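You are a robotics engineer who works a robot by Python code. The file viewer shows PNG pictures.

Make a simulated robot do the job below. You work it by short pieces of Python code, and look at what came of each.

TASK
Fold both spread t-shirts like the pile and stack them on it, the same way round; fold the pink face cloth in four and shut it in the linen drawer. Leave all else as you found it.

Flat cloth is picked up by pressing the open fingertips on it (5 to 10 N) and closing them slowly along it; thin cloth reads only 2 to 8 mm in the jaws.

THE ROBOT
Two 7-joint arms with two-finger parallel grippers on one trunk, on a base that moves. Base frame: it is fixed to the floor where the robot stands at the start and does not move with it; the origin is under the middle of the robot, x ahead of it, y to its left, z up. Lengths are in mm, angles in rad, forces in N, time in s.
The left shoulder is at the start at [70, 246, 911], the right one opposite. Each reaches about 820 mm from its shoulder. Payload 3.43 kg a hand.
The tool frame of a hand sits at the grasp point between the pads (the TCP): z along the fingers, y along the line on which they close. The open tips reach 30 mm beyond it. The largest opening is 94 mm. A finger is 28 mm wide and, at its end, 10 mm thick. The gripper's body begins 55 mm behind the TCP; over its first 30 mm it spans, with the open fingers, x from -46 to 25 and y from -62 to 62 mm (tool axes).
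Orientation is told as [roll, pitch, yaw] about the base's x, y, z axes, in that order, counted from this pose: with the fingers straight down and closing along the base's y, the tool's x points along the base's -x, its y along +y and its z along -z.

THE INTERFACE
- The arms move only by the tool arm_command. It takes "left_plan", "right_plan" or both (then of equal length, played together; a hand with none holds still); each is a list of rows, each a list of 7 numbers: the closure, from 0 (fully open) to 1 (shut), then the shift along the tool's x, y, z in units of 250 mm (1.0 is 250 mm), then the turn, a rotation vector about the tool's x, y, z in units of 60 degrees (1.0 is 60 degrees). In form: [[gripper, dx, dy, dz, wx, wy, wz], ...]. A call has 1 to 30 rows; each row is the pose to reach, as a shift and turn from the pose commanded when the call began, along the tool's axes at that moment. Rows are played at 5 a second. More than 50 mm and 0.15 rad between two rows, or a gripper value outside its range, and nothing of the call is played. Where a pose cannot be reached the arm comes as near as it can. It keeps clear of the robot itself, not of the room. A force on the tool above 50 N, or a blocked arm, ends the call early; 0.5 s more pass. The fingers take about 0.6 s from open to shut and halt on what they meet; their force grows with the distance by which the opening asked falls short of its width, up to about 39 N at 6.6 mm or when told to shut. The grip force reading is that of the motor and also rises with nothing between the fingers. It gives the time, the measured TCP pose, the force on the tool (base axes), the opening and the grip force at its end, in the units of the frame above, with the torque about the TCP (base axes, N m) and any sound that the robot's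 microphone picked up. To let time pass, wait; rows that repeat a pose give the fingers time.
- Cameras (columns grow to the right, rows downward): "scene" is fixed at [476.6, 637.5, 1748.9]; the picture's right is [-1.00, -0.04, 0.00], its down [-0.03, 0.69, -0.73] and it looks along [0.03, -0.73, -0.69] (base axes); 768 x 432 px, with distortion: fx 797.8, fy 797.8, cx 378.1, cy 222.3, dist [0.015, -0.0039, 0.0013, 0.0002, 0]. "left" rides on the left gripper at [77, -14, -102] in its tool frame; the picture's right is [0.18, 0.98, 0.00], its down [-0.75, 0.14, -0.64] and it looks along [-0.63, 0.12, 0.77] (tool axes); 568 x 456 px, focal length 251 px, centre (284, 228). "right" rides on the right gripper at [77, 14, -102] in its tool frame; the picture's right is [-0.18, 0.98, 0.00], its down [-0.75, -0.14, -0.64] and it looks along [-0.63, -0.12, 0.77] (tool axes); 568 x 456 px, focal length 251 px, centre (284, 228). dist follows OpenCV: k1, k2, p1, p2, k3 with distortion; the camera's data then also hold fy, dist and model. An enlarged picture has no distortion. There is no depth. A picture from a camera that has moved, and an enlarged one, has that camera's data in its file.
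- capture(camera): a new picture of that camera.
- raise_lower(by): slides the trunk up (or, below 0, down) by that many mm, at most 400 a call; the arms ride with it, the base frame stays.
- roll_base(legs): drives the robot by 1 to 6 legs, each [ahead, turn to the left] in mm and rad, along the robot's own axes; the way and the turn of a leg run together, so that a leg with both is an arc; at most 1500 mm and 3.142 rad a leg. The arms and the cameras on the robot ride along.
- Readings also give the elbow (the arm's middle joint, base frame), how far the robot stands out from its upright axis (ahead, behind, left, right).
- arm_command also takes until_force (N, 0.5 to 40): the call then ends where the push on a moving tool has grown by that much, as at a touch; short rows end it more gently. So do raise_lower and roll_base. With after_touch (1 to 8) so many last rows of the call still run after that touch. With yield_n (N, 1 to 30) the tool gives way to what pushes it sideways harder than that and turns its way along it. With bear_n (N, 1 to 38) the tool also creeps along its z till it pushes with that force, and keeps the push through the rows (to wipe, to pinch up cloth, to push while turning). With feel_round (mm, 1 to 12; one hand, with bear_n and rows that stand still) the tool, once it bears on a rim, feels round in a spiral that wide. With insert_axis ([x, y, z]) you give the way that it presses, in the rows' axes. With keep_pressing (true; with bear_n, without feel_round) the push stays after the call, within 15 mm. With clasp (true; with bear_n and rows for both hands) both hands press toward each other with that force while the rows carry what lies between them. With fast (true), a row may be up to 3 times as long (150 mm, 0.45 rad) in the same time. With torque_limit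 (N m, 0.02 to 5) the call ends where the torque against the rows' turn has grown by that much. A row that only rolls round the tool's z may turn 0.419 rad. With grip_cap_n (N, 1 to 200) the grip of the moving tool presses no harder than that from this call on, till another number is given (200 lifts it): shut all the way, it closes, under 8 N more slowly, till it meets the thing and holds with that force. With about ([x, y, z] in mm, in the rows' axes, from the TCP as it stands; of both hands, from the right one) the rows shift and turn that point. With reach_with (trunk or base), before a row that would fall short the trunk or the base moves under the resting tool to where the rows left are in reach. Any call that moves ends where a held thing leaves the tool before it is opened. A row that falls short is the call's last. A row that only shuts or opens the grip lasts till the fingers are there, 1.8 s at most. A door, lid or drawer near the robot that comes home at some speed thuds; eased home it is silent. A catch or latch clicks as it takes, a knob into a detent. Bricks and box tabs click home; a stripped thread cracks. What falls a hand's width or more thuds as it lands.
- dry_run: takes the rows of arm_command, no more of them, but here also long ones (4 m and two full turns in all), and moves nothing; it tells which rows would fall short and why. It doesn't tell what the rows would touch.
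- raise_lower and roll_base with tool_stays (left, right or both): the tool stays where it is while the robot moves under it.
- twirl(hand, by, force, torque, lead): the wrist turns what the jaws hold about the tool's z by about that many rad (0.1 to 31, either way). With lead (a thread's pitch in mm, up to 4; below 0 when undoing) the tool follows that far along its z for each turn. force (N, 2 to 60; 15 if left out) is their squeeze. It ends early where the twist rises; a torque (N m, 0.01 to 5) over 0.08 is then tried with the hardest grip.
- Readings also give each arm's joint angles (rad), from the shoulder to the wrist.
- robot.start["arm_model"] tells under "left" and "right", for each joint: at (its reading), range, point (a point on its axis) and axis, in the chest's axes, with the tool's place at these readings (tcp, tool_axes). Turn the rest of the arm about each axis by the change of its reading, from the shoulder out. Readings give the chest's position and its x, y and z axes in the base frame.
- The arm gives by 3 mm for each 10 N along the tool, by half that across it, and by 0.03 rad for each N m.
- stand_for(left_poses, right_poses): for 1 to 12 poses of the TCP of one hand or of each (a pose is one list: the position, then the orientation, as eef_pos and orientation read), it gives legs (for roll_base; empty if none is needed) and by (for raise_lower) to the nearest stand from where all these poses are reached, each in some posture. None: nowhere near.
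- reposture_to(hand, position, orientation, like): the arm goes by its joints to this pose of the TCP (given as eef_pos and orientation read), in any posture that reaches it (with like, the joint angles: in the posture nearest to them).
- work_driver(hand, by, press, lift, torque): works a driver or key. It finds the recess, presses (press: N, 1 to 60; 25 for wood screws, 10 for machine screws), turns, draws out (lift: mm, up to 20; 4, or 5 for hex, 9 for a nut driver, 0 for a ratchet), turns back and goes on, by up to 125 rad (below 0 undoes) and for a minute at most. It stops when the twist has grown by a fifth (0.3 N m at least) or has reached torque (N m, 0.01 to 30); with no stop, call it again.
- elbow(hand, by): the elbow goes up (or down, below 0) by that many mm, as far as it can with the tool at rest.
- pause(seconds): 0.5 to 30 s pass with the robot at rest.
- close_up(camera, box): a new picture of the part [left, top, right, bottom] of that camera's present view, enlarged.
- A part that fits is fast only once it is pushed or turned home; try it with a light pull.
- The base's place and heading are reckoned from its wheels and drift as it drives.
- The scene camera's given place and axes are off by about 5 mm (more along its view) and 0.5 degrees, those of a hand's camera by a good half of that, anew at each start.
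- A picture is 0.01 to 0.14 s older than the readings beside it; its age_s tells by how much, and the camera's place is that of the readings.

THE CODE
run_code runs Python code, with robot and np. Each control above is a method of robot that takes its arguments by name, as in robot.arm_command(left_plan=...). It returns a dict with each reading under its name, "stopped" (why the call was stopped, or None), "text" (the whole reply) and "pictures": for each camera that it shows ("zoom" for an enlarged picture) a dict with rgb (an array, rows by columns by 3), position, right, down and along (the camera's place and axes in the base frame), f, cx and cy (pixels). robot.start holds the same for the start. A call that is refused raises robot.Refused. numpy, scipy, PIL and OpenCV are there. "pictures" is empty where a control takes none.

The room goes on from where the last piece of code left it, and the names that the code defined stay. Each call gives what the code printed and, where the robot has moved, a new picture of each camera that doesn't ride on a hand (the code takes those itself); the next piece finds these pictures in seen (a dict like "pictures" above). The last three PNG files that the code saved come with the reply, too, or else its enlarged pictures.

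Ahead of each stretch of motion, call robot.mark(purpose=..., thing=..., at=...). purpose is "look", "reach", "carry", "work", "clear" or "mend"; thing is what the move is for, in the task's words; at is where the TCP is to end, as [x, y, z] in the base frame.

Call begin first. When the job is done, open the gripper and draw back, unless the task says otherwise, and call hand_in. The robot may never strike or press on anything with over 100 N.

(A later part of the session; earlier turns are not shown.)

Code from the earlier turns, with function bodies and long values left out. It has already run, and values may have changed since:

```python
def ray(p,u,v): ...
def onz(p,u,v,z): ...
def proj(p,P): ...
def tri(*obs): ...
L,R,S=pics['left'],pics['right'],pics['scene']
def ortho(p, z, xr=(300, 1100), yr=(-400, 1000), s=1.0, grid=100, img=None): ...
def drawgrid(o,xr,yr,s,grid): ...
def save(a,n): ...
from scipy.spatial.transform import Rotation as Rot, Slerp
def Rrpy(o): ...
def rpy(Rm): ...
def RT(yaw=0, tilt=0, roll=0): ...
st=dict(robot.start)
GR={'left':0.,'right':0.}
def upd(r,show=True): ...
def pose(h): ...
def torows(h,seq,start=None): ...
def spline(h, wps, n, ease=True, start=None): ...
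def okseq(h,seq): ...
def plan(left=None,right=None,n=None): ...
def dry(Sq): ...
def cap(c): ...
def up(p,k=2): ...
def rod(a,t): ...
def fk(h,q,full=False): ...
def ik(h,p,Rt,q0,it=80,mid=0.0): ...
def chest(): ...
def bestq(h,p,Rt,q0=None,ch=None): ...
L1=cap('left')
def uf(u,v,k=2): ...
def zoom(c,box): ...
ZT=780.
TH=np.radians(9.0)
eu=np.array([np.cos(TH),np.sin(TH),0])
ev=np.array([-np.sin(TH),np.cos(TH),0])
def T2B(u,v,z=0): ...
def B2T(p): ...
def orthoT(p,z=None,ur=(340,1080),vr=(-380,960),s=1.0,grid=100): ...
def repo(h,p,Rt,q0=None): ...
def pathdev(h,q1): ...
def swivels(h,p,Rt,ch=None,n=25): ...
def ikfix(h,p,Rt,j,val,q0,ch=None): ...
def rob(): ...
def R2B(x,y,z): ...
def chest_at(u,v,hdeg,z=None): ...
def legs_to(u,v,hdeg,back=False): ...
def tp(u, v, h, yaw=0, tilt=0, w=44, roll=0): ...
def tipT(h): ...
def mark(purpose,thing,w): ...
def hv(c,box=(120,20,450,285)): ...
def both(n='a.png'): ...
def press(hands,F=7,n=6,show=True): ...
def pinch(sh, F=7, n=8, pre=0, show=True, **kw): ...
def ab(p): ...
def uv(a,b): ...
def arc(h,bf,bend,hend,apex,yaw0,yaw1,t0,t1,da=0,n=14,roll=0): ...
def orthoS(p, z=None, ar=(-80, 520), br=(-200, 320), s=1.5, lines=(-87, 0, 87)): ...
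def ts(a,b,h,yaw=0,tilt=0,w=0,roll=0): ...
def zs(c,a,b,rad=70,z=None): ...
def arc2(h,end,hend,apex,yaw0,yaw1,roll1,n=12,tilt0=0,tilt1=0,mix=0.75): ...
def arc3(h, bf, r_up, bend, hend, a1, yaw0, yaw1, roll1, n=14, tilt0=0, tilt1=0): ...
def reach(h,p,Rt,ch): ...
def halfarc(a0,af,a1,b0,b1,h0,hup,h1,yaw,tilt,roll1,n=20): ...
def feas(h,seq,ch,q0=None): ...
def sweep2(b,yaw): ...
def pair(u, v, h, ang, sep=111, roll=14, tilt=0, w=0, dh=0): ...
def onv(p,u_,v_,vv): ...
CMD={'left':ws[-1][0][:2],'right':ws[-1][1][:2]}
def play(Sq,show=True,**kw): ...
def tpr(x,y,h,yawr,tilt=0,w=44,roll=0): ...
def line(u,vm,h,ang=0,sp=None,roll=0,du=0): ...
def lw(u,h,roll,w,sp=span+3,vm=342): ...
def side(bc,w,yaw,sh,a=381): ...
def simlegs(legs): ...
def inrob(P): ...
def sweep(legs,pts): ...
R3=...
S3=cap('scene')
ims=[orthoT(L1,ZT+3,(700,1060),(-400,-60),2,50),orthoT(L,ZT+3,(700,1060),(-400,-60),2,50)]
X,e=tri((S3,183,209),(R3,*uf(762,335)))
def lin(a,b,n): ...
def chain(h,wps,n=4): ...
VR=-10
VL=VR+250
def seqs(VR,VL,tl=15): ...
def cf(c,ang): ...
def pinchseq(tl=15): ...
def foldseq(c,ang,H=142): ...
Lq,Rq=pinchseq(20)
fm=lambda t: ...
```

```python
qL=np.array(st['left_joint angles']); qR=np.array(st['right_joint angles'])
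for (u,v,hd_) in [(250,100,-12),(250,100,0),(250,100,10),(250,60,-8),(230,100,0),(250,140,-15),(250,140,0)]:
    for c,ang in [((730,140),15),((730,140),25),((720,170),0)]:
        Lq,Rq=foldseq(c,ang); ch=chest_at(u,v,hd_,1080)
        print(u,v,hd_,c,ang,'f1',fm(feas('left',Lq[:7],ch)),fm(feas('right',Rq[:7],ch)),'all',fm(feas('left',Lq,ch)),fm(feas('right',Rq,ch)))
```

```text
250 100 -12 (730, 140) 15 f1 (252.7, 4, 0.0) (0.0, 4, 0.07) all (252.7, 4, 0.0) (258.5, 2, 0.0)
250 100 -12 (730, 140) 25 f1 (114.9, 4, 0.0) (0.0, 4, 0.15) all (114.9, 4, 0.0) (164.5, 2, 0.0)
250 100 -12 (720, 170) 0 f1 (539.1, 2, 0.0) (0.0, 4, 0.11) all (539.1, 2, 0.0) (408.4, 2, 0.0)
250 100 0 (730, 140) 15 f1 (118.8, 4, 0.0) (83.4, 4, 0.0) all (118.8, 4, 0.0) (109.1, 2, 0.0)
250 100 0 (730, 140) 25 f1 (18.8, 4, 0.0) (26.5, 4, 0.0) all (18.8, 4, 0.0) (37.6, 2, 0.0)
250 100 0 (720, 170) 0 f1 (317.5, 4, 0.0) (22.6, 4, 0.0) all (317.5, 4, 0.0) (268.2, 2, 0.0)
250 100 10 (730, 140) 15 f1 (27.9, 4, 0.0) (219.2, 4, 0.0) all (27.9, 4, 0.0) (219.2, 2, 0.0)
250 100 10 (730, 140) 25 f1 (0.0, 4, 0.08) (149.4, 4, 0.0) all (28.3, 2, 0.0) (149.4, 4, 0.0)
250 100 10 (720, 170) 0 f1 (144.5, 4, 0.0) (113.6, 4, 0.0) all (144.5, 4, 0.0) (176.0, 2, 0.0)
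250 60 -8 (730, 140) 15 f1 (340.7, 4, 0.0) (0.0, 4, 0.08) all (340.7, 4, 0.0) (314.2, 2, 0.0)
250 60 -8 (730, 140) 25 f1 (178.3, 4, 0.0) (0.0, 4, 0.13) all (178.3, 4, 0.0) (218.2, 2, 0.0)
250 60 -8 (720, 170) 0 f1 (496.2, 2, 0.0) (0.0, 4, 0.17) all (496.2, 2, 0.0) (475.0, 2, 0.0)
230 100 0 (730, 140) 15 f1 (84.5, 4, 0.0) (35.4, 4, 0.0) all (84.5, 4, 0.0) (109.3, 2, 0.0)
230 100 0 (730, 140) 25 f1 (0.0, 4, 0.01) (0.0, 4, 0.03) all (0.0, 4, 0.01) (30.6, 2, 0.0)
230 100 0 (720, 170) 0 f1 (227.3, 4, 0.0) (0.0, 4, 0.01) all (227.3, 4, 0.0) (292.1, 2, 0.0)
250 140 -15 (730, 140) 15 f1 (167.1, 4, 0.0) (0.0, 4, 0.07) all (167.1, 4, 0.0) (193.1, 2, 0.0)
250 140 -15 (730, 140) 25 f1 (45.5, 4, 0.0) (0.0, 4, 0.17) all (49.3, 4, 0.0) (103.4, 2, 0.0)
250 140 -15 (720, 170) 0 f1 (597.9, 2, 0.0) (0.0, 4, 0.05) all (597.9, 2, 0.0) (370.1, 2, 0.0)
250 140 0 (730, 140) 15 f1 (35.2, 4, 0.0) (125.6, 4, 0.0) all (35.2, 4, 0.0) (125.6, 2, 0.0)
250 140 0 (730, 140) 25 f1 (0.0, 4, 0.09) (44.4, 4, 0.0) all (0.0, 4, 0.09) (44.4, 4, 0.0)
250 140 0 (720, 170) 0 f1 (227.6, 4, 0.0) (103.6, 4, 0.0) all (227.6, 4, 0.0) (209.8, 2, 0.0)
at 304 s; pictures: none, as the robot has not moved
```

```python
Lp,Rp=pinchseq(22)
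for (u,v) in [(170,80),(190,80),(190,120),(210,120),(170,140),(200,160)]:
    out=[]
    for hd_ in (-8,-15,-22):
        ch=chest_at(u,v,hd_,1080); out.append((hd_,fm(feas('left',Lp,ch)),fm(feas('right',Rp,ch))))
    print(u,v,out)
    for hd_ in (0,10):
      for c,ang in [((730,150),22)]:
        Lq,Rq=foldseq(c,ang); ch=chest_at(u,v,hd_,1080)
        print('    ',hd_,c,ang,'f1',fm(feas('left',Lq[:7],ch)),fm(feas('right',Rq[:7],ch)),'all',fm(feas('left',Lq,ch)),fm(feas('right',Rq,ch)))
```

```text
170 80 [(-8, (76.6, 2, 0.0), (0.0, 1, 0.78)), (-15, (7.0, 2, 0.13), (0.0, 4, 0.44)), (-22, (0.0, 2, 0.54), (33.6, 4, 0.1))]
     0 (730, 150) 22 f1 (0.0, 4, 0.04) (2007.5, 1, 0.0) all (0.0, 4, 0.04) (2007.5, 1, 0.0)
     10 (730, 150) 22 f1 (0.0, 4, 0.18) (0.0, 4, 0.08) all (1355.9, 1, 0.0) (0.0, 2, 0.02)
190 80 [(-8, (91.7, 2, 0.0), (0.0, 1, 0.74)), (-15, (0.0, 2, 0.3), (0.0, 2, 0.63)), (-22, (0.0, 2, 0.6), (8.4, 4, 0.24))]
     0 (730, 150) 22 f1 (11.7, 4, 0.0) (0.0, 4, 0.17) all (11.7, 4, 0.0) (126.2, 2, 0.0)
     10 (730, 150) 22 f1 (0.0, 4, 0.12) (0.0, 4, 0.01) all (772.3, 2, 0.0) (0.0, 2, 0.01)
190 120 [(-8, (143.8, 2, 0.0), (0.0, 1, 0.74)), (-15, (74.6, 2, 0.0), (0.0, 4, 0.64)), (-22, (0.0, 2, 0.41), (18.9, 4, 0.0))]
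     0 (730, 150) 22 f1 (0.0, 4, 0.08) (0.0, 4, 0.13) all (0.0, 2, 0.05) (25.2, 2, 0.0)
     10 (730, 150) 22 f1 (0.0, 4, 0.21) (18.3, 4, 0.0) all (936.4, 2, 0.0) (18.3, 4, 0.0)
210 120 [(-8, (153.3, 2, 0.0), (0.0, 1, 0.69)), (-15, (0.0, 2, 0.1), (0.0, 2, 0.75)), (-22, (0.0, 2, 0.48), (0.0, 2, 0.46))]
     0 (730, 150) 22 f1 (0.0, 4, 0.04) (0.0, 4, 0.06) all (0.0, 4, 0.04) (27.3, 2, 0.0)
     10 (730, 150) 22 f1 (0.0, 4, 0.16) (69.5, 4, 0.0) all (911.6, 2, 0.0) (69.5, 4, 0.0)
170 140 [(-8, (186.7, 2, 0.0), (0.0, 4, 0.71)), (-15, (74.8, 2, 0.0), (9.1, 4, 0.26)), (-22, (25.2, 2, 0.29), (51.5, 4, 0.0))]
     0 (730, 150) 22 f1 (0.0, 4, 0.18) (0.0, 4, 0.18) all (40.6, 2, 0.05) (0.0, 2, 0.02)
     10 (730, 150) 22 f1 (0.0, 4, 0.31) (0.0, 4, 0.03) all (259.3, 2, 0.0) (0.0, 4, 0.03)
200 160 [(-8, (177.7, 2, 0.0), (0.0, 1, 0.73)), (-15, (84.0, 2, 0.0), (0.0, 4, 0.64)), (-22, (168.0, 2, 0.0), (18.8, 4, 0.0))]
     0 (730, 150) 22 f1 (0.0, 4, 0.17) (0.0, 4, 0.07) all (935.5, 2, 0.0) (0.0, 2, 0.07)
     10 (730, 150) 22 f1 (0.0, 4, 0.29) (54.5, 4, 0.0) all (1009.5, 2, 0.0) (54.5, 4, 0.0)
at 304 s; pictures: none, as the robot has not moved
```

```python
ok=True
for d in (110,125):
    u=147+d*np.cos(np.radians(29)); v=222-d*np.sin(np.radians(29))
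    for z in (1117,1080):
        ch=chest_at(u,v,-29,z); print(d,z,fm(feas('left',Lp,ch)),fm(feas('right',Rp,ch)))
print(st['chest position'],st['stands out'])
```

```text
110 1117 (0.0, 2, 0.56) (0.0, 4, 0.39)
110 1080 (0.0, 2, 0.59) (7.7, 4, 0.31)
125 1117 (0.0, 2, 0.61) (0.0, 2, 0.51)
125 1080 (0.0, 2, 0.63) (0.0, 2, 0.46)
[111.0, 243.7, 1117.7] [720.0, 270.0, 330.0, 420.0]
at 304 s; pictures: none, as the robot has not moved
```

```python
robot.mark(purpose='reach',thing='pink face cloth',at=[float(x) for x in T2B(705,-344,964)])
r=robot.roll_base(legs=[[125,0]]); upd(r); CMD.clear()
o,hd=rob(); print(B2T(o),np.degrees(hd-TH),tipT('left'),tipT('right'))
L3=cap('left'); R3=cap('right')
save(np.hstack([up(L3,1.3),up(R3,1.3)]),'h1.png')
a=orthoT(R3,ZT+3,(700,1000),(-400,-80),2.2,50); b=orthoT(L3,ZT+3,(700,1000),(-400,-80),2.2,50)
save(np.hstack([b,a]),'h2.png')
```

```text
t 306.2 stopped: None
  left [718.4, -35.3, 964.1] [  10.1    0.  -170.8] F [1.0, 0.1, 0.1] w 30.4 gf 0.2 el [656.0, 327.0, 1128.0]
  right [749.7, -234.2, 964.4] [10.   0.1  8.7] F [0.8, -0.8, 0.6] w 30.9 gf 0.0 el [425.0, -233.0, 1200.0]
[258.47975212 158.51645891   0.        ] -28.595156593474155 [ 704.1 -152.5  154.6] [ 703.8 -343.4  154.9]
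at 306 s; pictures: scene, h1.png, h2.png
```

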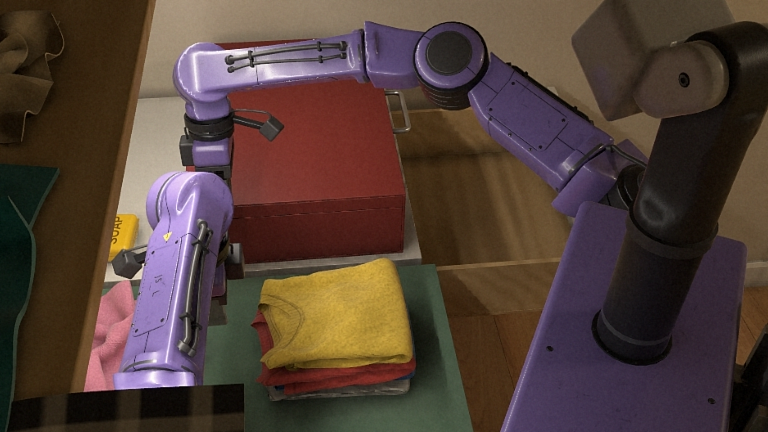

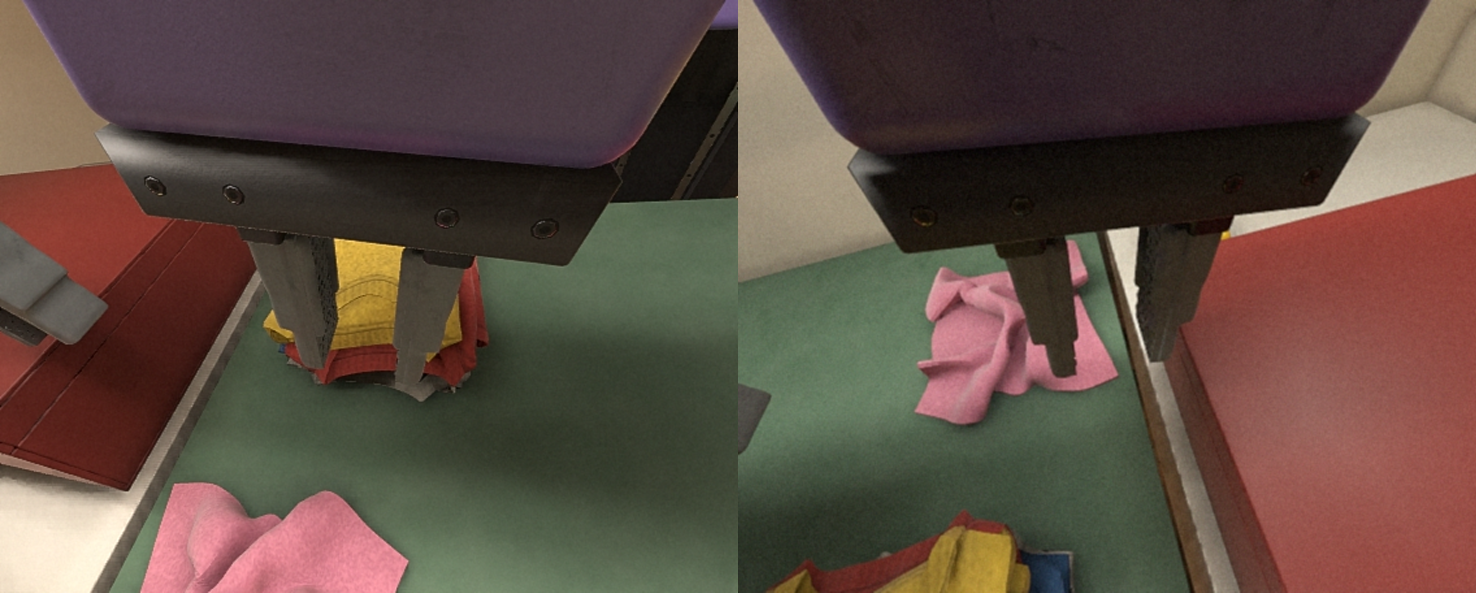

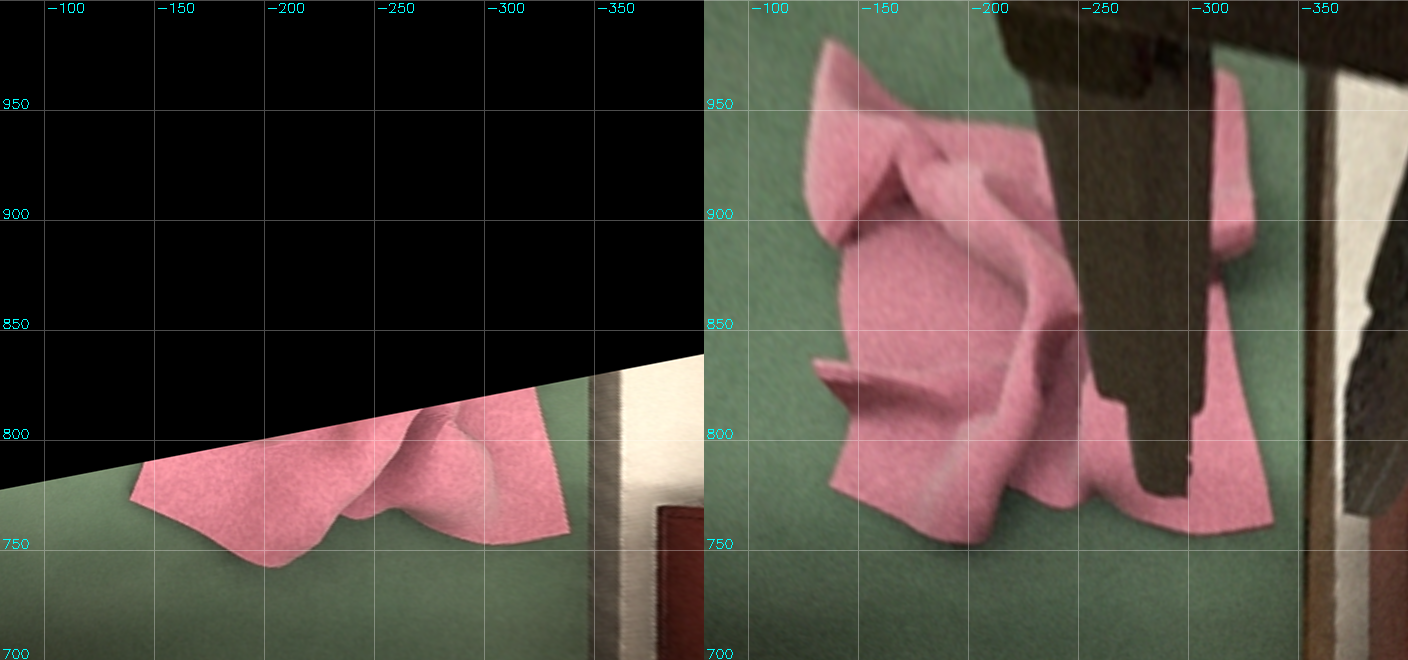

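```python
Lw=[tp(755,-155,110,-135,6,26,3),tp(778,-160,50,-114,8,26,0),tp(778,-160,14,-114,8,26,0)]
Rw=[tp(755,-322,120,65,-10,28,3),tp(772,-318,50,102,-14,28,0),tp(770,-319,14,102,-14,28,0)]
Sq=plan(left=Lw,right=Rw,n=16)
r=dry(Sq); print(r['text'][:400])
def campath(h,s):
    out=[]
    for p,Rm,g in s:
        c=B2T(p+Rm@np.array([77,14 if h=='right' else -14,-102])); c[2]-=ZT; out.append(c.round().tolist())
    return out
print(campath('right',Sq['right']))
```

```text
dry 16 : every row is in reach
every row is in reach
[[635.0, -354.0, 288.0], [643.0, -356.0, 288.0], [653.0, -359.0, 287.0], [663.0, -361.0, 286.0], [674.0, -363.0, 284.0], [686.0, -365.0, 281.0], [698.0, -366.0, 278.0], [710.0, -367.0, 274.0], [721.0, -367.0, 270.0], [731.0, -367.0, 264.0], [740.0, -367.0, 256.0], [749.0, -366.0, 245.0], [756.0, -365.0, 232.0], [763.0, -364.0, 216.0], [767.0, -363.0, 198.0], [765.0, -364.0, 164.0]]
at 306 s; pictures: scene
```

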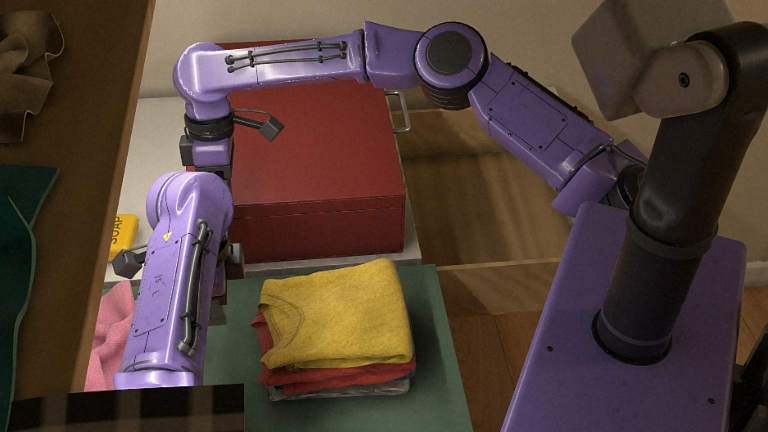

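```python
Sq['left']=Sq['left'][:-1]+[tp(778,-160,28,-114,8,26,0),tp(778,-160,14,-114,8,26,0)]
Sq['right']=Sq['right'][:-1]+[tp(771,-319,28,102,-14,28,0),tp(770,-319,14,102,-14,28,0)]
mark('reach','pink face cloth',Sq['right'][-1]); play(Sq)
print(tipT('left'),tipT('right'))
L3=cap('left'); R3=cap('right')
a,b=both('h1.png')
a=orthoT(R3,ZT+3,(700,900),(-380,-100),2.5,50); b=orthoT(L3,ZT+3,(700,900),(-380,-100),2.5,50)
save(np.hstack([b,a]),'h2.png')
z=zoom('scene',[80,130,320,330]); save(z['rgb'],'h3.png')
```

```text
t 310.3 stopped: None
  left [794.9, -32.7, 826.1] [   0.2   -7.8 -105.1] F [0.7, -0.4, 0.9] w 27.5 gf 0.1 el [632.0, 275.0, 1079.0]
  right [808.5, -188.1, 826.3] [1.00e-01 1.42e+01 1.11e+02] F [-0.3, 0.0, 0.0] w 28.1 gf 0.1 el [477.0, -170.0, 1124.0]
  > left joints allow a turn about the tool's z of: [2.793, -3.491]
  > right joints allow a turn about the tool's z of: [4.712, -1.745]
[ 778.4 -160.4   16.4] [ 770.6 -319.5   17.2]
at 310 s; pictures: scene, h1.png, h2.png, h3.png
```

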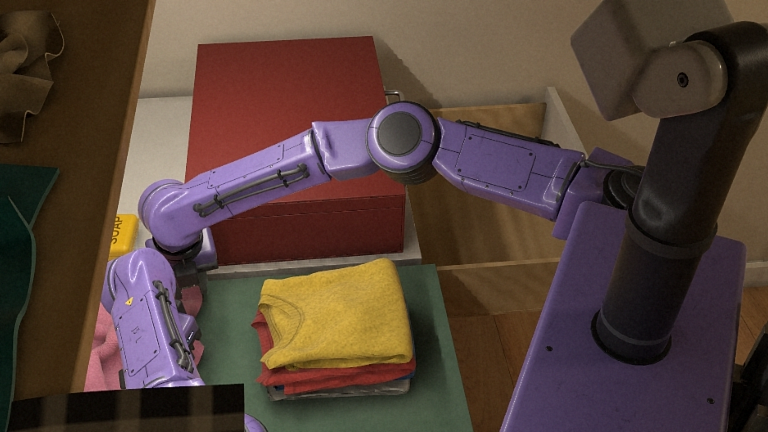

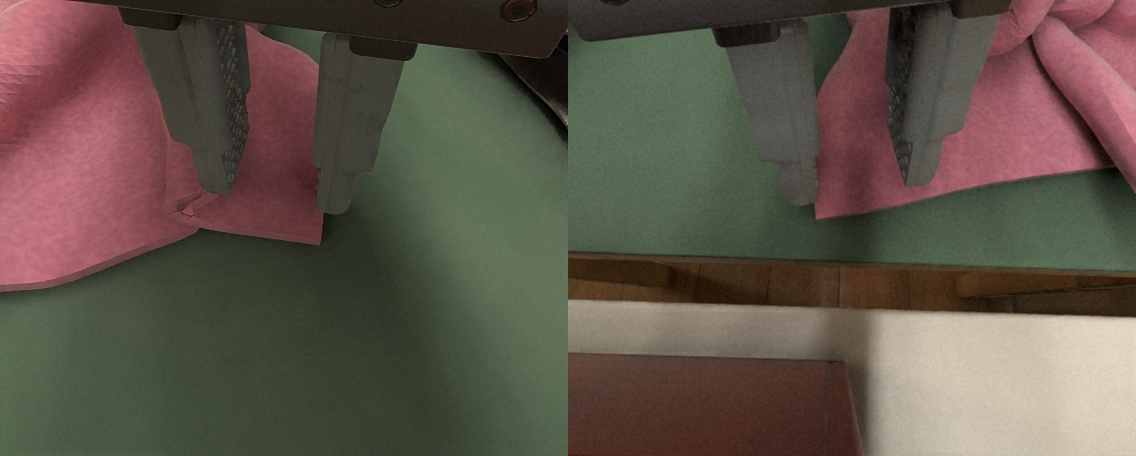

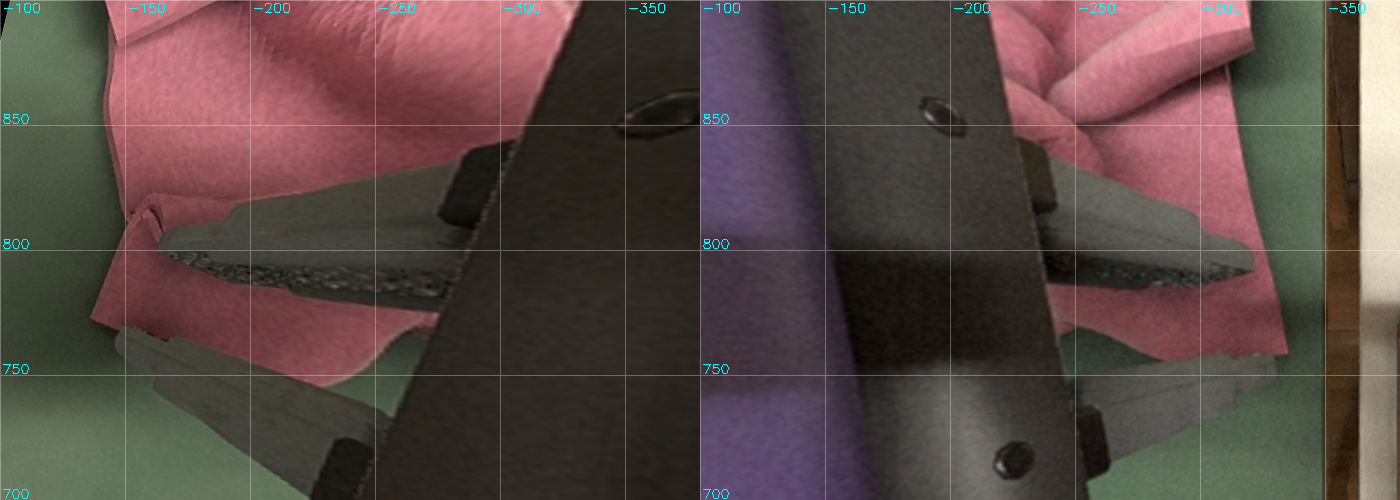

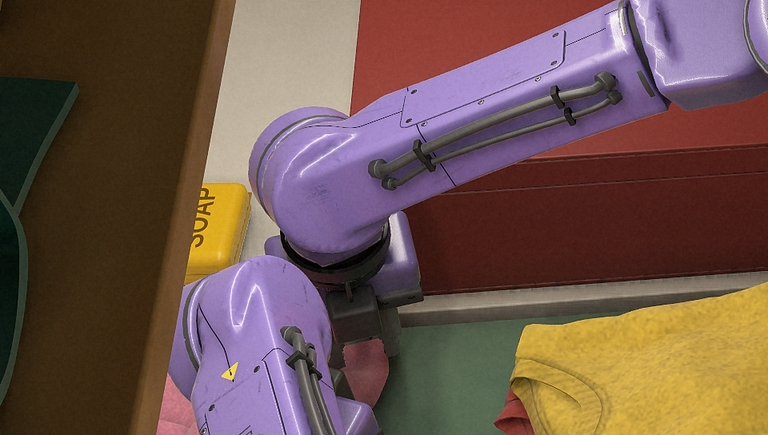

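```python
def pinch2(sh,F=7,n=7,pre=7,dx={},show=True):
    P={}
    for h,s in sh.items():
        g0=GR[h]; x=dx.get(h,0)/250
        P[h+'_plan']=[[g0,x*min(1,(k+1)/2),0,0,0,0,0] for k in range(pre)]+[[g0+(1-g0)*k/n,x,s/250*k/n,0,0,0,0] for k in range(1,n+1)]+[[1,x,s/250,0,0,0,0]]
    r=robot.arm_command(**P,bear_n=F)
    for h in sh: GR[h]=1.
    CMD.clear(); upd(r,show); print([tipT(h) for h in sh]); return r
mark('work','pink face cloth',tp(778,-160,2,-114,8,0,0))
r=pinch2({'left':9,'right':-10},F=7,dx={'right':-4})
a,b=both('h1.png')
```

```text
t 313.5 stopped: None
  left [801.4, -35.8, 816.2] [   0.3   -8.  -105. ] F [-0.6, 0.5, 2.0] w 0.0 gf 30.4 el [622.0, 260.0, 1071.0]
  right [815.4, -185.0, 816.2] [  0.   14.3 111. ] F [-4.2, -2.0, 6.1] w 0.0 gf 1.3 el [483.0, -156.0, 1109.0]
  > left joints allow a turn about the tool's z of: [2.618, -2.793]
  > right joints allow a turn about the tool's z of: [4.538, -1.745]
[array([ 784.4, -164.6,    6.5]), array([ 778. , -317.5,    7.1])]
at 314 s; pictures: scene, h1.png
```

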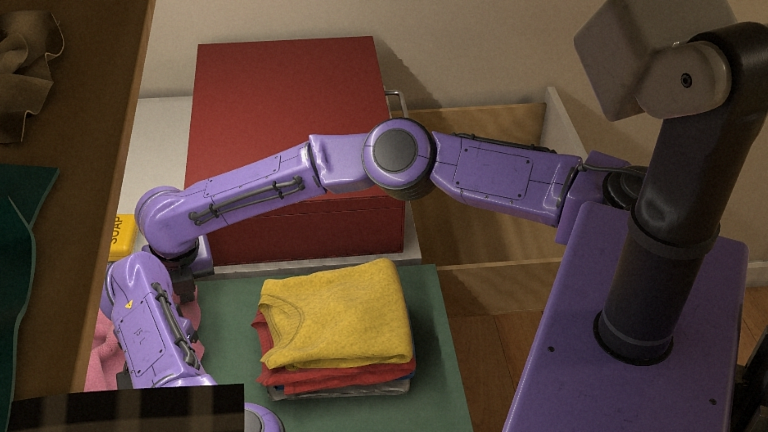

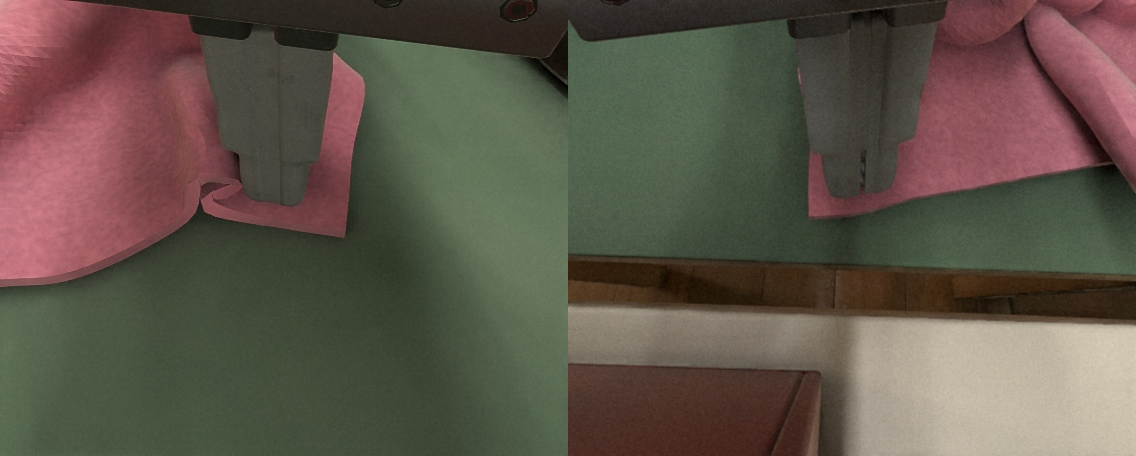

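```python
mark('mend','pink face cloth',tp(748,-148,3,-114,8,0,0))
rows=[[1,0,0,0,0,0,0]]*2+[[1,0,-d/250,0,0,0,0] for d in (8,18,29,38,42)]
r=robot.arm_command(left_plan=rows,bear_n=5); upd(r); CMD.clear(); print(tipT('left'),tipT('right'))
a,b=both('h1.png')
L3=cap('left'); R3=cap('right')
a=orthoT(R3,ZT+4,(700,900),(-380,-100),2.5,50); b=orthoT(L3,ZT+4,(700,900),(-380,-100),2.5,50)
save(np.hstack([b,a]),'h2.png')
```

```text
t 315.4 stopped: None
  left [762.9, -25.8, 814.6] [   0.7   -8.  -105.1] F [4.1, -1.5, 4.9] w 0.0 gf 30.1 el [644.0, 300.0, 1085.0]
  right [815.6, -185.0, 816.1] [  0.   14.3 111.1] F [-4.5, -1.7, 6.9] w 0.0 gf 0.9 el [483.0, -156.0, 1109.0]
  > left joints allow a turn about the tool's z of: [2.793, -3.665]
[ 748.1 -148.8    4.9] [ 778.2 -317.5    7. ]
at 315 s; pictures: scene, h1.png, h2.png
```

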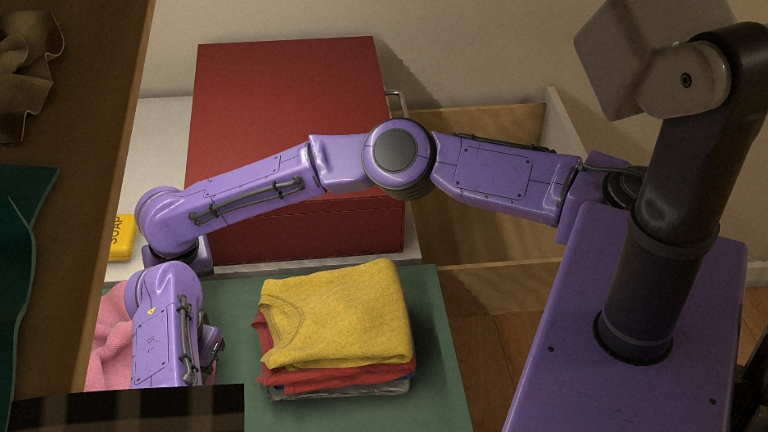

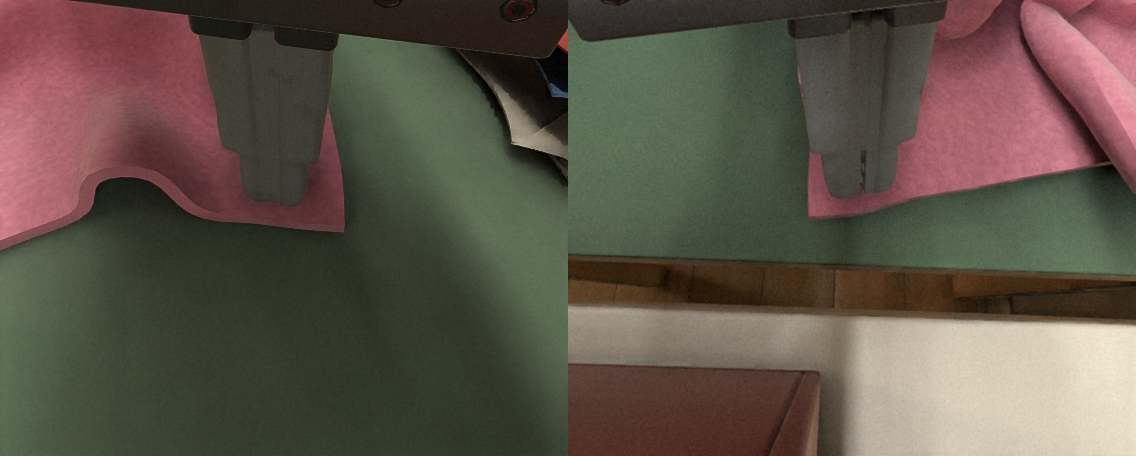

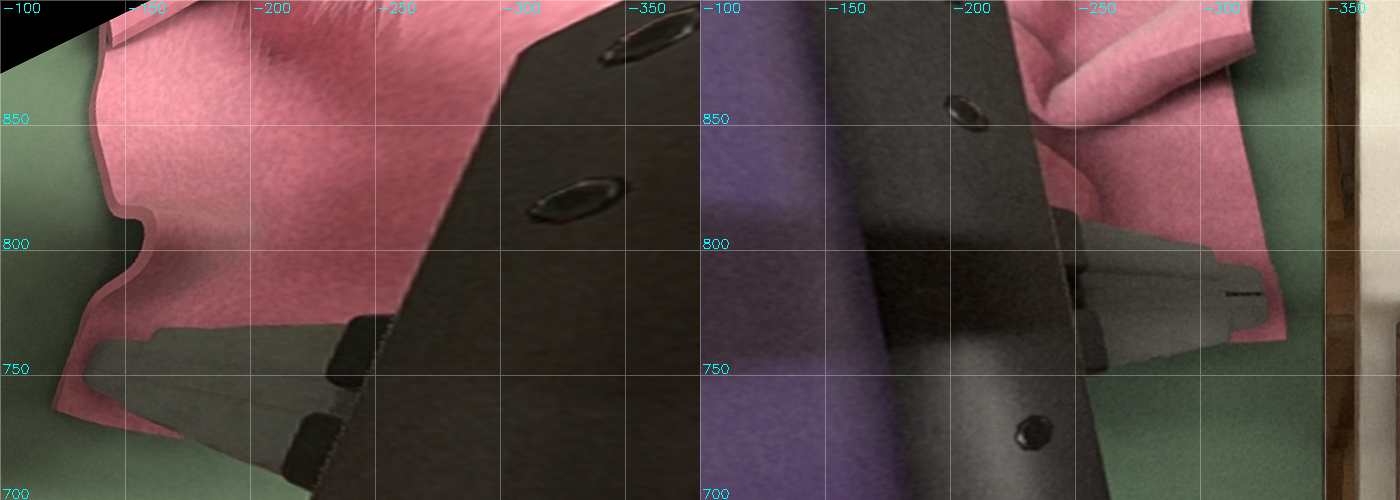

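```python
Lw=[tp(750,-149,14,-113,7,6,0),tp(761,-149,17,-108,4,48,0),tp(761,-149,11,-108,4,48,0)]
Rw=[tp(780,-316,13,102,-13,6,0),tp(791,-310,14,104,-8,48,0),tp(791,-310,10,104,-8,48,0)]
Sq={'left':[Lw[0],lin(Lw[0],Lw[1],2)[0][:2]+(1-28/94,),Lw[1],Lw[2]],'right':[Rw[0],lin(Rw[0],Rw[1],2)[0][:2]+(1-28/94,),Rw[1],Rw[2]]}
r=dry(Sq); print(campath('right',Sq['right']+[tp(791,-310,2,104,-8,48,0)]))
if 'every row' in r['text']:
    mark('mend','pink face cloth',Rw[-1]); play(Sq); print(tipT('left'),tipT('right'))
    a,b=both('h1.png')
else: print(r['text'])
```

```text
dry 4 : every row is in reach
[[776.0, -363.0, 162.0], [784.0, -366.0, 160.0], [791.0, -370.0, 157.0], [791.0, -370.0, 153.0], [791.0, -370.0, 145.0]]
t 317.0 stopped: None
  left [775.0, -25.6, 819.1] [ -0.9  -3.7 -98.9] F [0.4, -0.2, 0.6] w 47.9 gf 0.1 el [635.0, 279.0, 1088.0]
  right [829.0, -177.4, 817.2] [  0.    7.9 113.1] F [-0.1, -0.3, 1.4] w 47.8 gf 0.0 el [492.0, -111.0, 1072.0]
  > left joints allow a turn about the tool's z of: [2.967, -3.316]
  > right joints allow a turn about the tool's z of: [0.0, -0.349]
[ 760.4 -148.2    9.2] [ 792.  -308.9    7.5]
at 317 s; pictures: scene, h1.png
```

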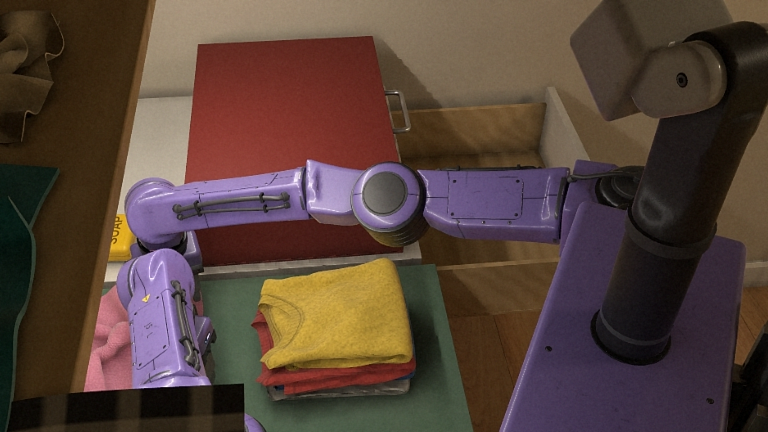

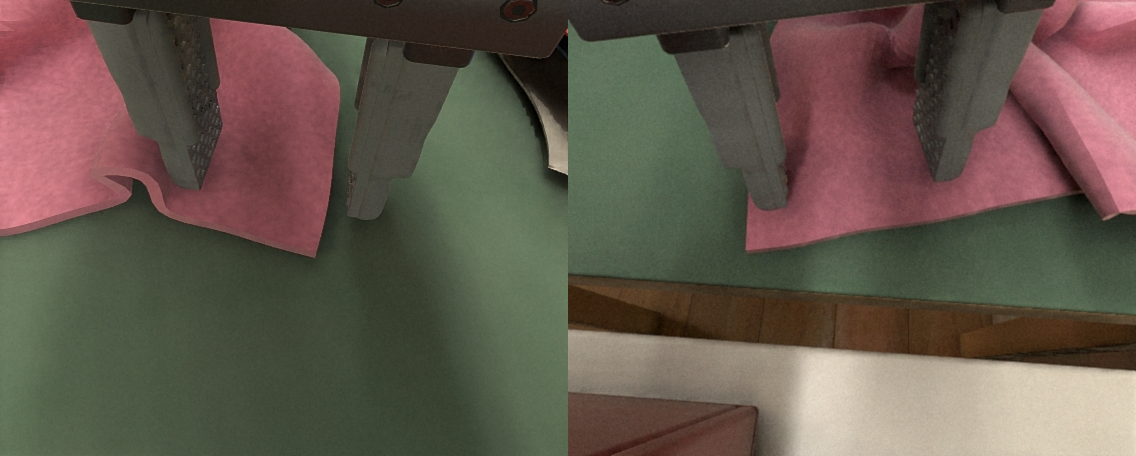

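```python
L3=cap('left'); R3=cap('right')
def toolxy(h,P):
    p,Rm=pose(h); return (Rm.T@(np.array(P)-p-30*Rm[:,2])).round(1)
def rawz(z,x,y): return 567.5-x,455.5-y
for h,z,pts in (('left',a,[(316,255),(330,170),(339,90),(165,218)]),('right',b,[(748-568,249),(749-568,205),(900-568,225)])):
    for x,y in pts:
        P=onz(z,*rawz(z,x,y),ZT+4); print(h,B2T(P).round(1),toolxy(h,P))
```

```text
left [ 755.1 -117.5  784. ] [ 27.9 -14.4   3.6]
left [ 744.5 -148.   784. ] [ -4.4 -15.1   5.7]
left [ 732.5 -187.6  784. ] [-45.7 -14.4   8.3]
left [ 802.4 -135.7  784. ] [25.1 36.2  3. ]
right [ 761.  -338.1  784. ] [20.1 37.2  6.3]
right [ 758.6 -323.9  784. ] [ 5.8 36.1  4.3]
right [ 809.6 -327.1  784. ] [ 21.2 -12.6   6.5]
at 317 s; pictures: none, as the robot has not moved
```

```python
Lw=tp(763,-140,3.5,-108,4,48,4); Rw=tp(776,-316,4,102,-13,44,-4)
Rm_=tp(783,-313,6,103,-11,46,-2)
Sq={'left':[tp(761.5,-144,6,-108,4,48,2),Lw],'right':[Rm_,Rw]}
r=dry(Sq); print(campath('right',Sq['right']))
if 'every row' in r['text']:
    mark('mend','pink face cloth',Rw); play(Sq,show=False); print(tipT('left'),tipT('right'),st['left_ft_force'],st['right_ft_force'])
    a,b=both('h1.png')
```

```text
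dry 2 : every row is in reach
[[776.0, -366.0, 154.0], [763.0, -365.0, 154.0]]
[ 763.2 -140.7    7.2] [ 776.9 -316.6    9.6] [-0.2, -0.4, 0.0] [-0.6, -0.5, 0.2]
at 318 s; pictures: scene, h1.png
```

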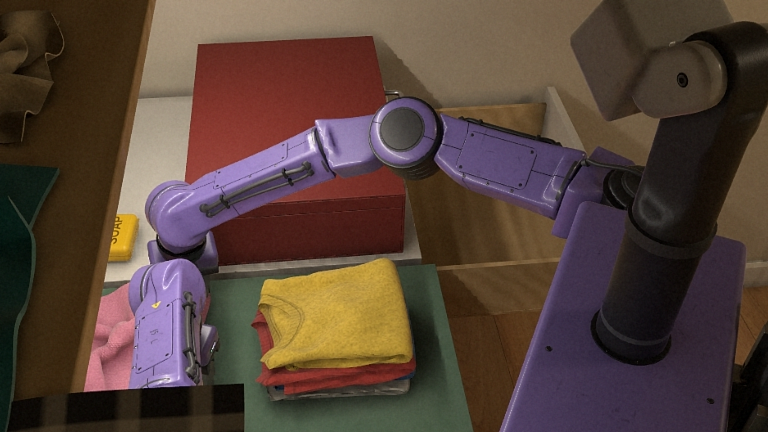

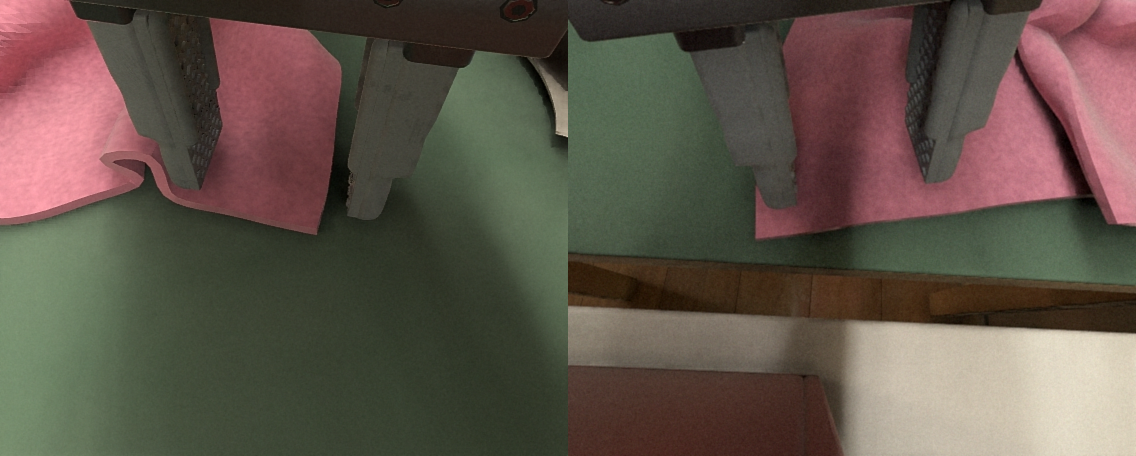

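```python
for x,y in [(757-568,238),(757-568,200),(900-568,218)]:
    P=onz(b,*rawz(b,x,y),ZT+4); print(B2T(P).round(1),toolxy('right',P))
Sq={'right':[tp(776,-316,11,102,-14,44,-4),tp(761,-318.5,11,102,-14,44,-4),tp(760,-319,5,102,-14,44,-4)]}
r=dry(Sq); print(campath('right',Sq['right']))
if 'every row' in r['text']:
    mark('mend','pink face cloth',Sq['right'][-1]); play(Sq,show=False); print(tipT('left'),tipT('right'),st['left_ft_force'],st['right_ft_force'])
    a,b=both('h1.png')
```

```text
[ 747.7 -341.4  784. ] [16.5 34.2  7.3]
[ 745.9 -328.9  784. ] [ 4.3 33.3  4.6]
[ 795.3 -331.8  784. ] [ 17.  -14.2  10.6]
dry 3 : every row is in reach
[[762.0, -363.0, 162.0], [747.0, -365.0, 162.0], [746.0, -366.0, 156.0]]
[ 762.9 -140.8    7. ] [ 760.5 -319.    10.5] [0.3, -0.4, 0.3] [-0.6, 0.1, -1.0]
at 320 s; pictures: scene, h1.png
```

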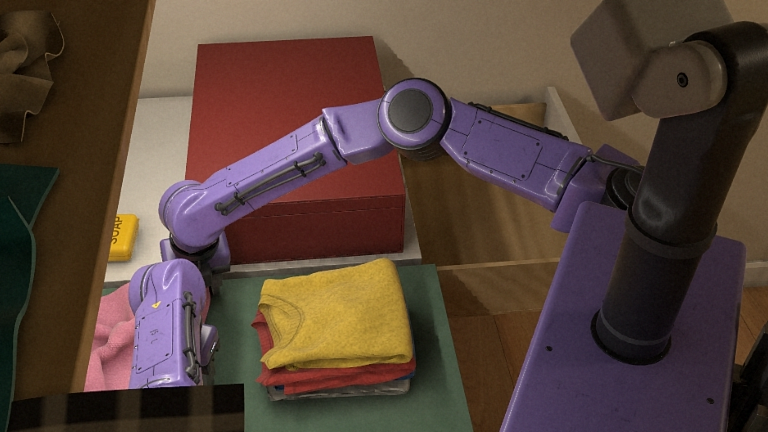

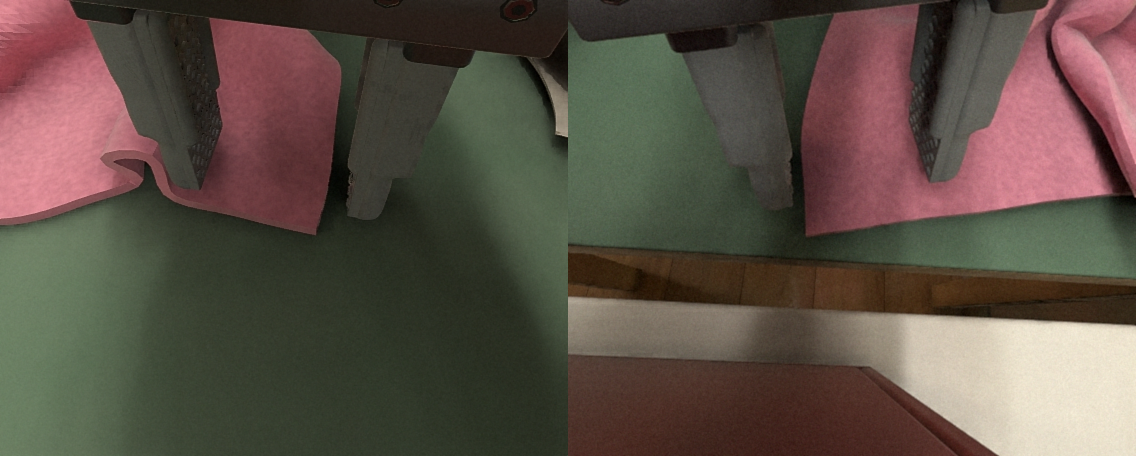

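```python
mark('work','pink face cloth',tp(778,-146,0,-108,4,0,4))
r=pinch2({'left':18,'right':-17},F=8,n=9,pre=6)
a,b=both('h1.png')
```

```text
t 323.2 stopped: None
  left [789.1, -20.0, 812.9] [  4.6  -4.2 -99.3] F [-2.8, 1.0, 7.1] w 4.4 gf 39.0 el [639.0, 286.0, 1091.0]
  right [810.9, -186.3, 814.8] [ -4.6  13.9 110.8] F [-5.3, -0.9, 7.6] w 4.6 gf 38.7 el [474.0, -177.0, 1124.0]
  > left joints allow a turn about the tool's z of: [2.967, -3.316]
  > right joints allow a turn about the tool's z of: [4.712, -1.745]
[array([ 777.8, -146. ,    3.1]), array([ 775.6, -317.4,    5.8])]
at 323 s; pictures: scene, h1.png
```

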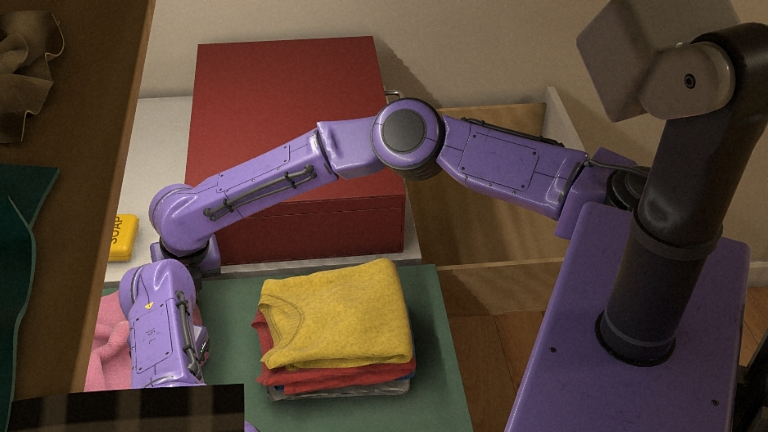

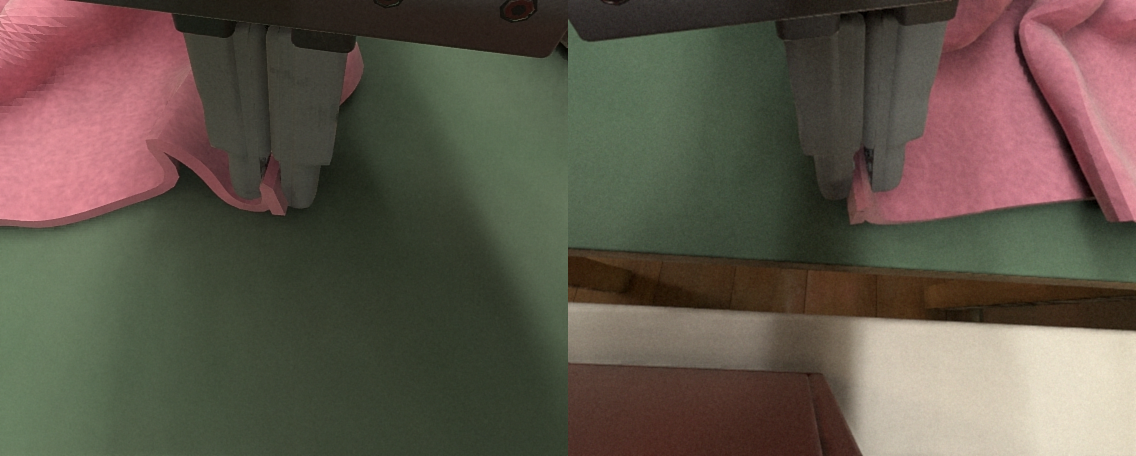

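```python
Lw=[tp(783,-138,40,-105,4,0,4),tp(798,-95,130,-98,3,0,2),tp(805,-60,215,-95,2,0,0)]
Rw=[tp(778,-313,45,100,-15,0,-4),tp(780,-297,130,92,-10,0,-2),tp(780,-278,215,85,-6,0,0)]
Sq=plan(left=Lw,right=Rw,n=12)
r=dry(Sq); print(r['text'][:300]); print(campath('right',Sq['right'])[:4])
if 'every row' in r['text']:
    mark('carry','pink face cloth',Rw[-1]); play(Sq); print(tipT('left'),tipT('right'))
    L3=cap('left'); R3=cap('right')
    save(np.hstack([up(L3,1.3),up(R3,1.3)]),'h1.png')
    z=zoom('scene',[60,200,300,410]); save(z['rgb'],'h2.png')
```

```text
dry 12 : every row is in reach
every row is in reach
[[761.0, -362.0, 166.0], [762.0, -359.0, 182.0], [762.0, -357.0, 200.0], [763.0, -356.0, 218.0]]
t 326.1 stopped: None
  left [808.6, 66.8, 1020.5] [ -0.1  -1.9 -86. ] F [0.3, -0.5, -0.6] w 4.2 gf 39.1 el [651.0, 370.0, 1207.0]
  right [817.3, -148.2, 1020.4] [ 0.   6.1 94.5] F [-1.0, -1.2, -0.8] w 4.2 gf 39.2 el [480.0, -130.0, 1196.0]
  > left joints allow a turn about the tool's z of: [3.84, -3.491]
  > right joints allow a turn about the tool's z of: [4.189, -2.094]
[808.9 -61.5 210.5] [ 783.8 -277.4  210.6]
at 327 s; pictures: scene, h1.png, h2.png
```

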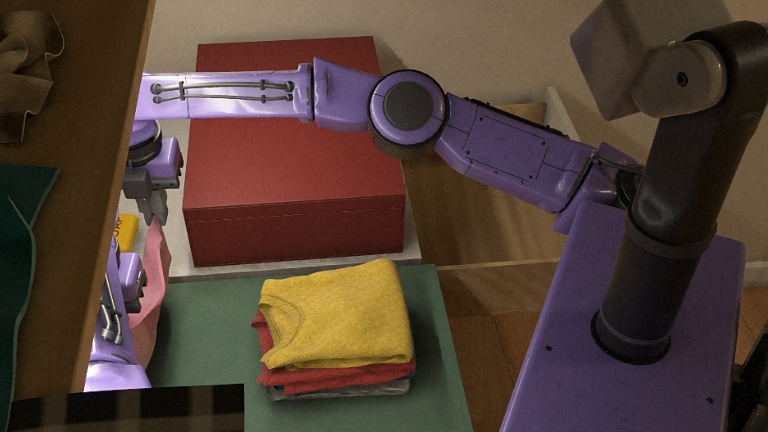

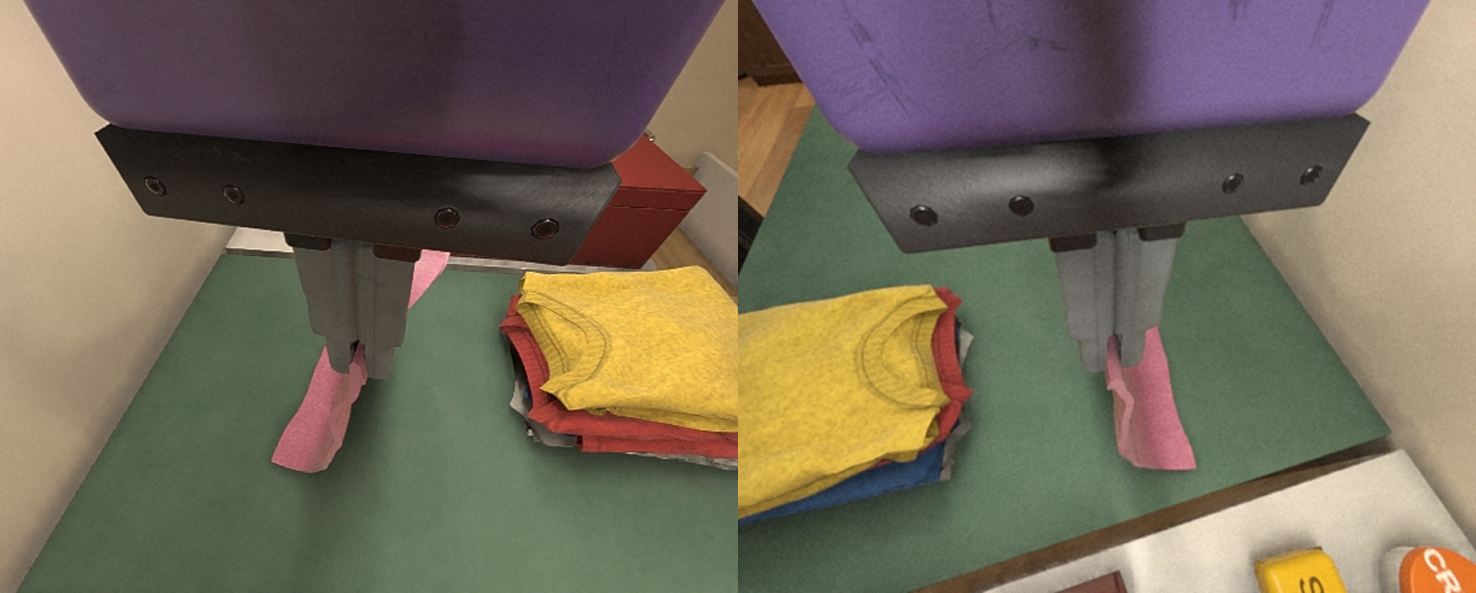

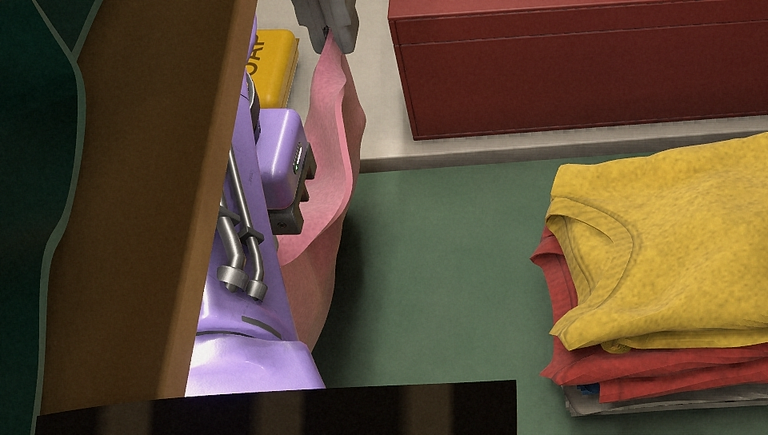

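```python
cl=B2T(onz(L3,*uf(272,461,1.3),ZT+4)); cr=B2T(onz(R3,*uf(1196-738,468,1.3),ZT+4))
print(cl,cr,np.linalg.norm(cl-cr))
print(B2T(onz(L3,*uf(326,469,1.3),ZT+10)),B2T(onz(R3,*uf(1125-738,460,1.3),ZT+10)))
zl=zoom('left',[250,70,400,215]); zr=zoom('right',[180,70,330,215]); save(np.hstack([zl['rgb'][::-1,::-1],zr['rgb'][::-1,::-1]]),'h1.png')
```

```text
[899.12766744 -57.71836347 784.        ] [ 863.33203496 -326.56797881  784.        ] 271.2221284696765
[846.27433037 -54.61730439 790.        ] [ 799.93684639 -303.34818046  790.        ]
at 327 s; pictures: h1.png
```

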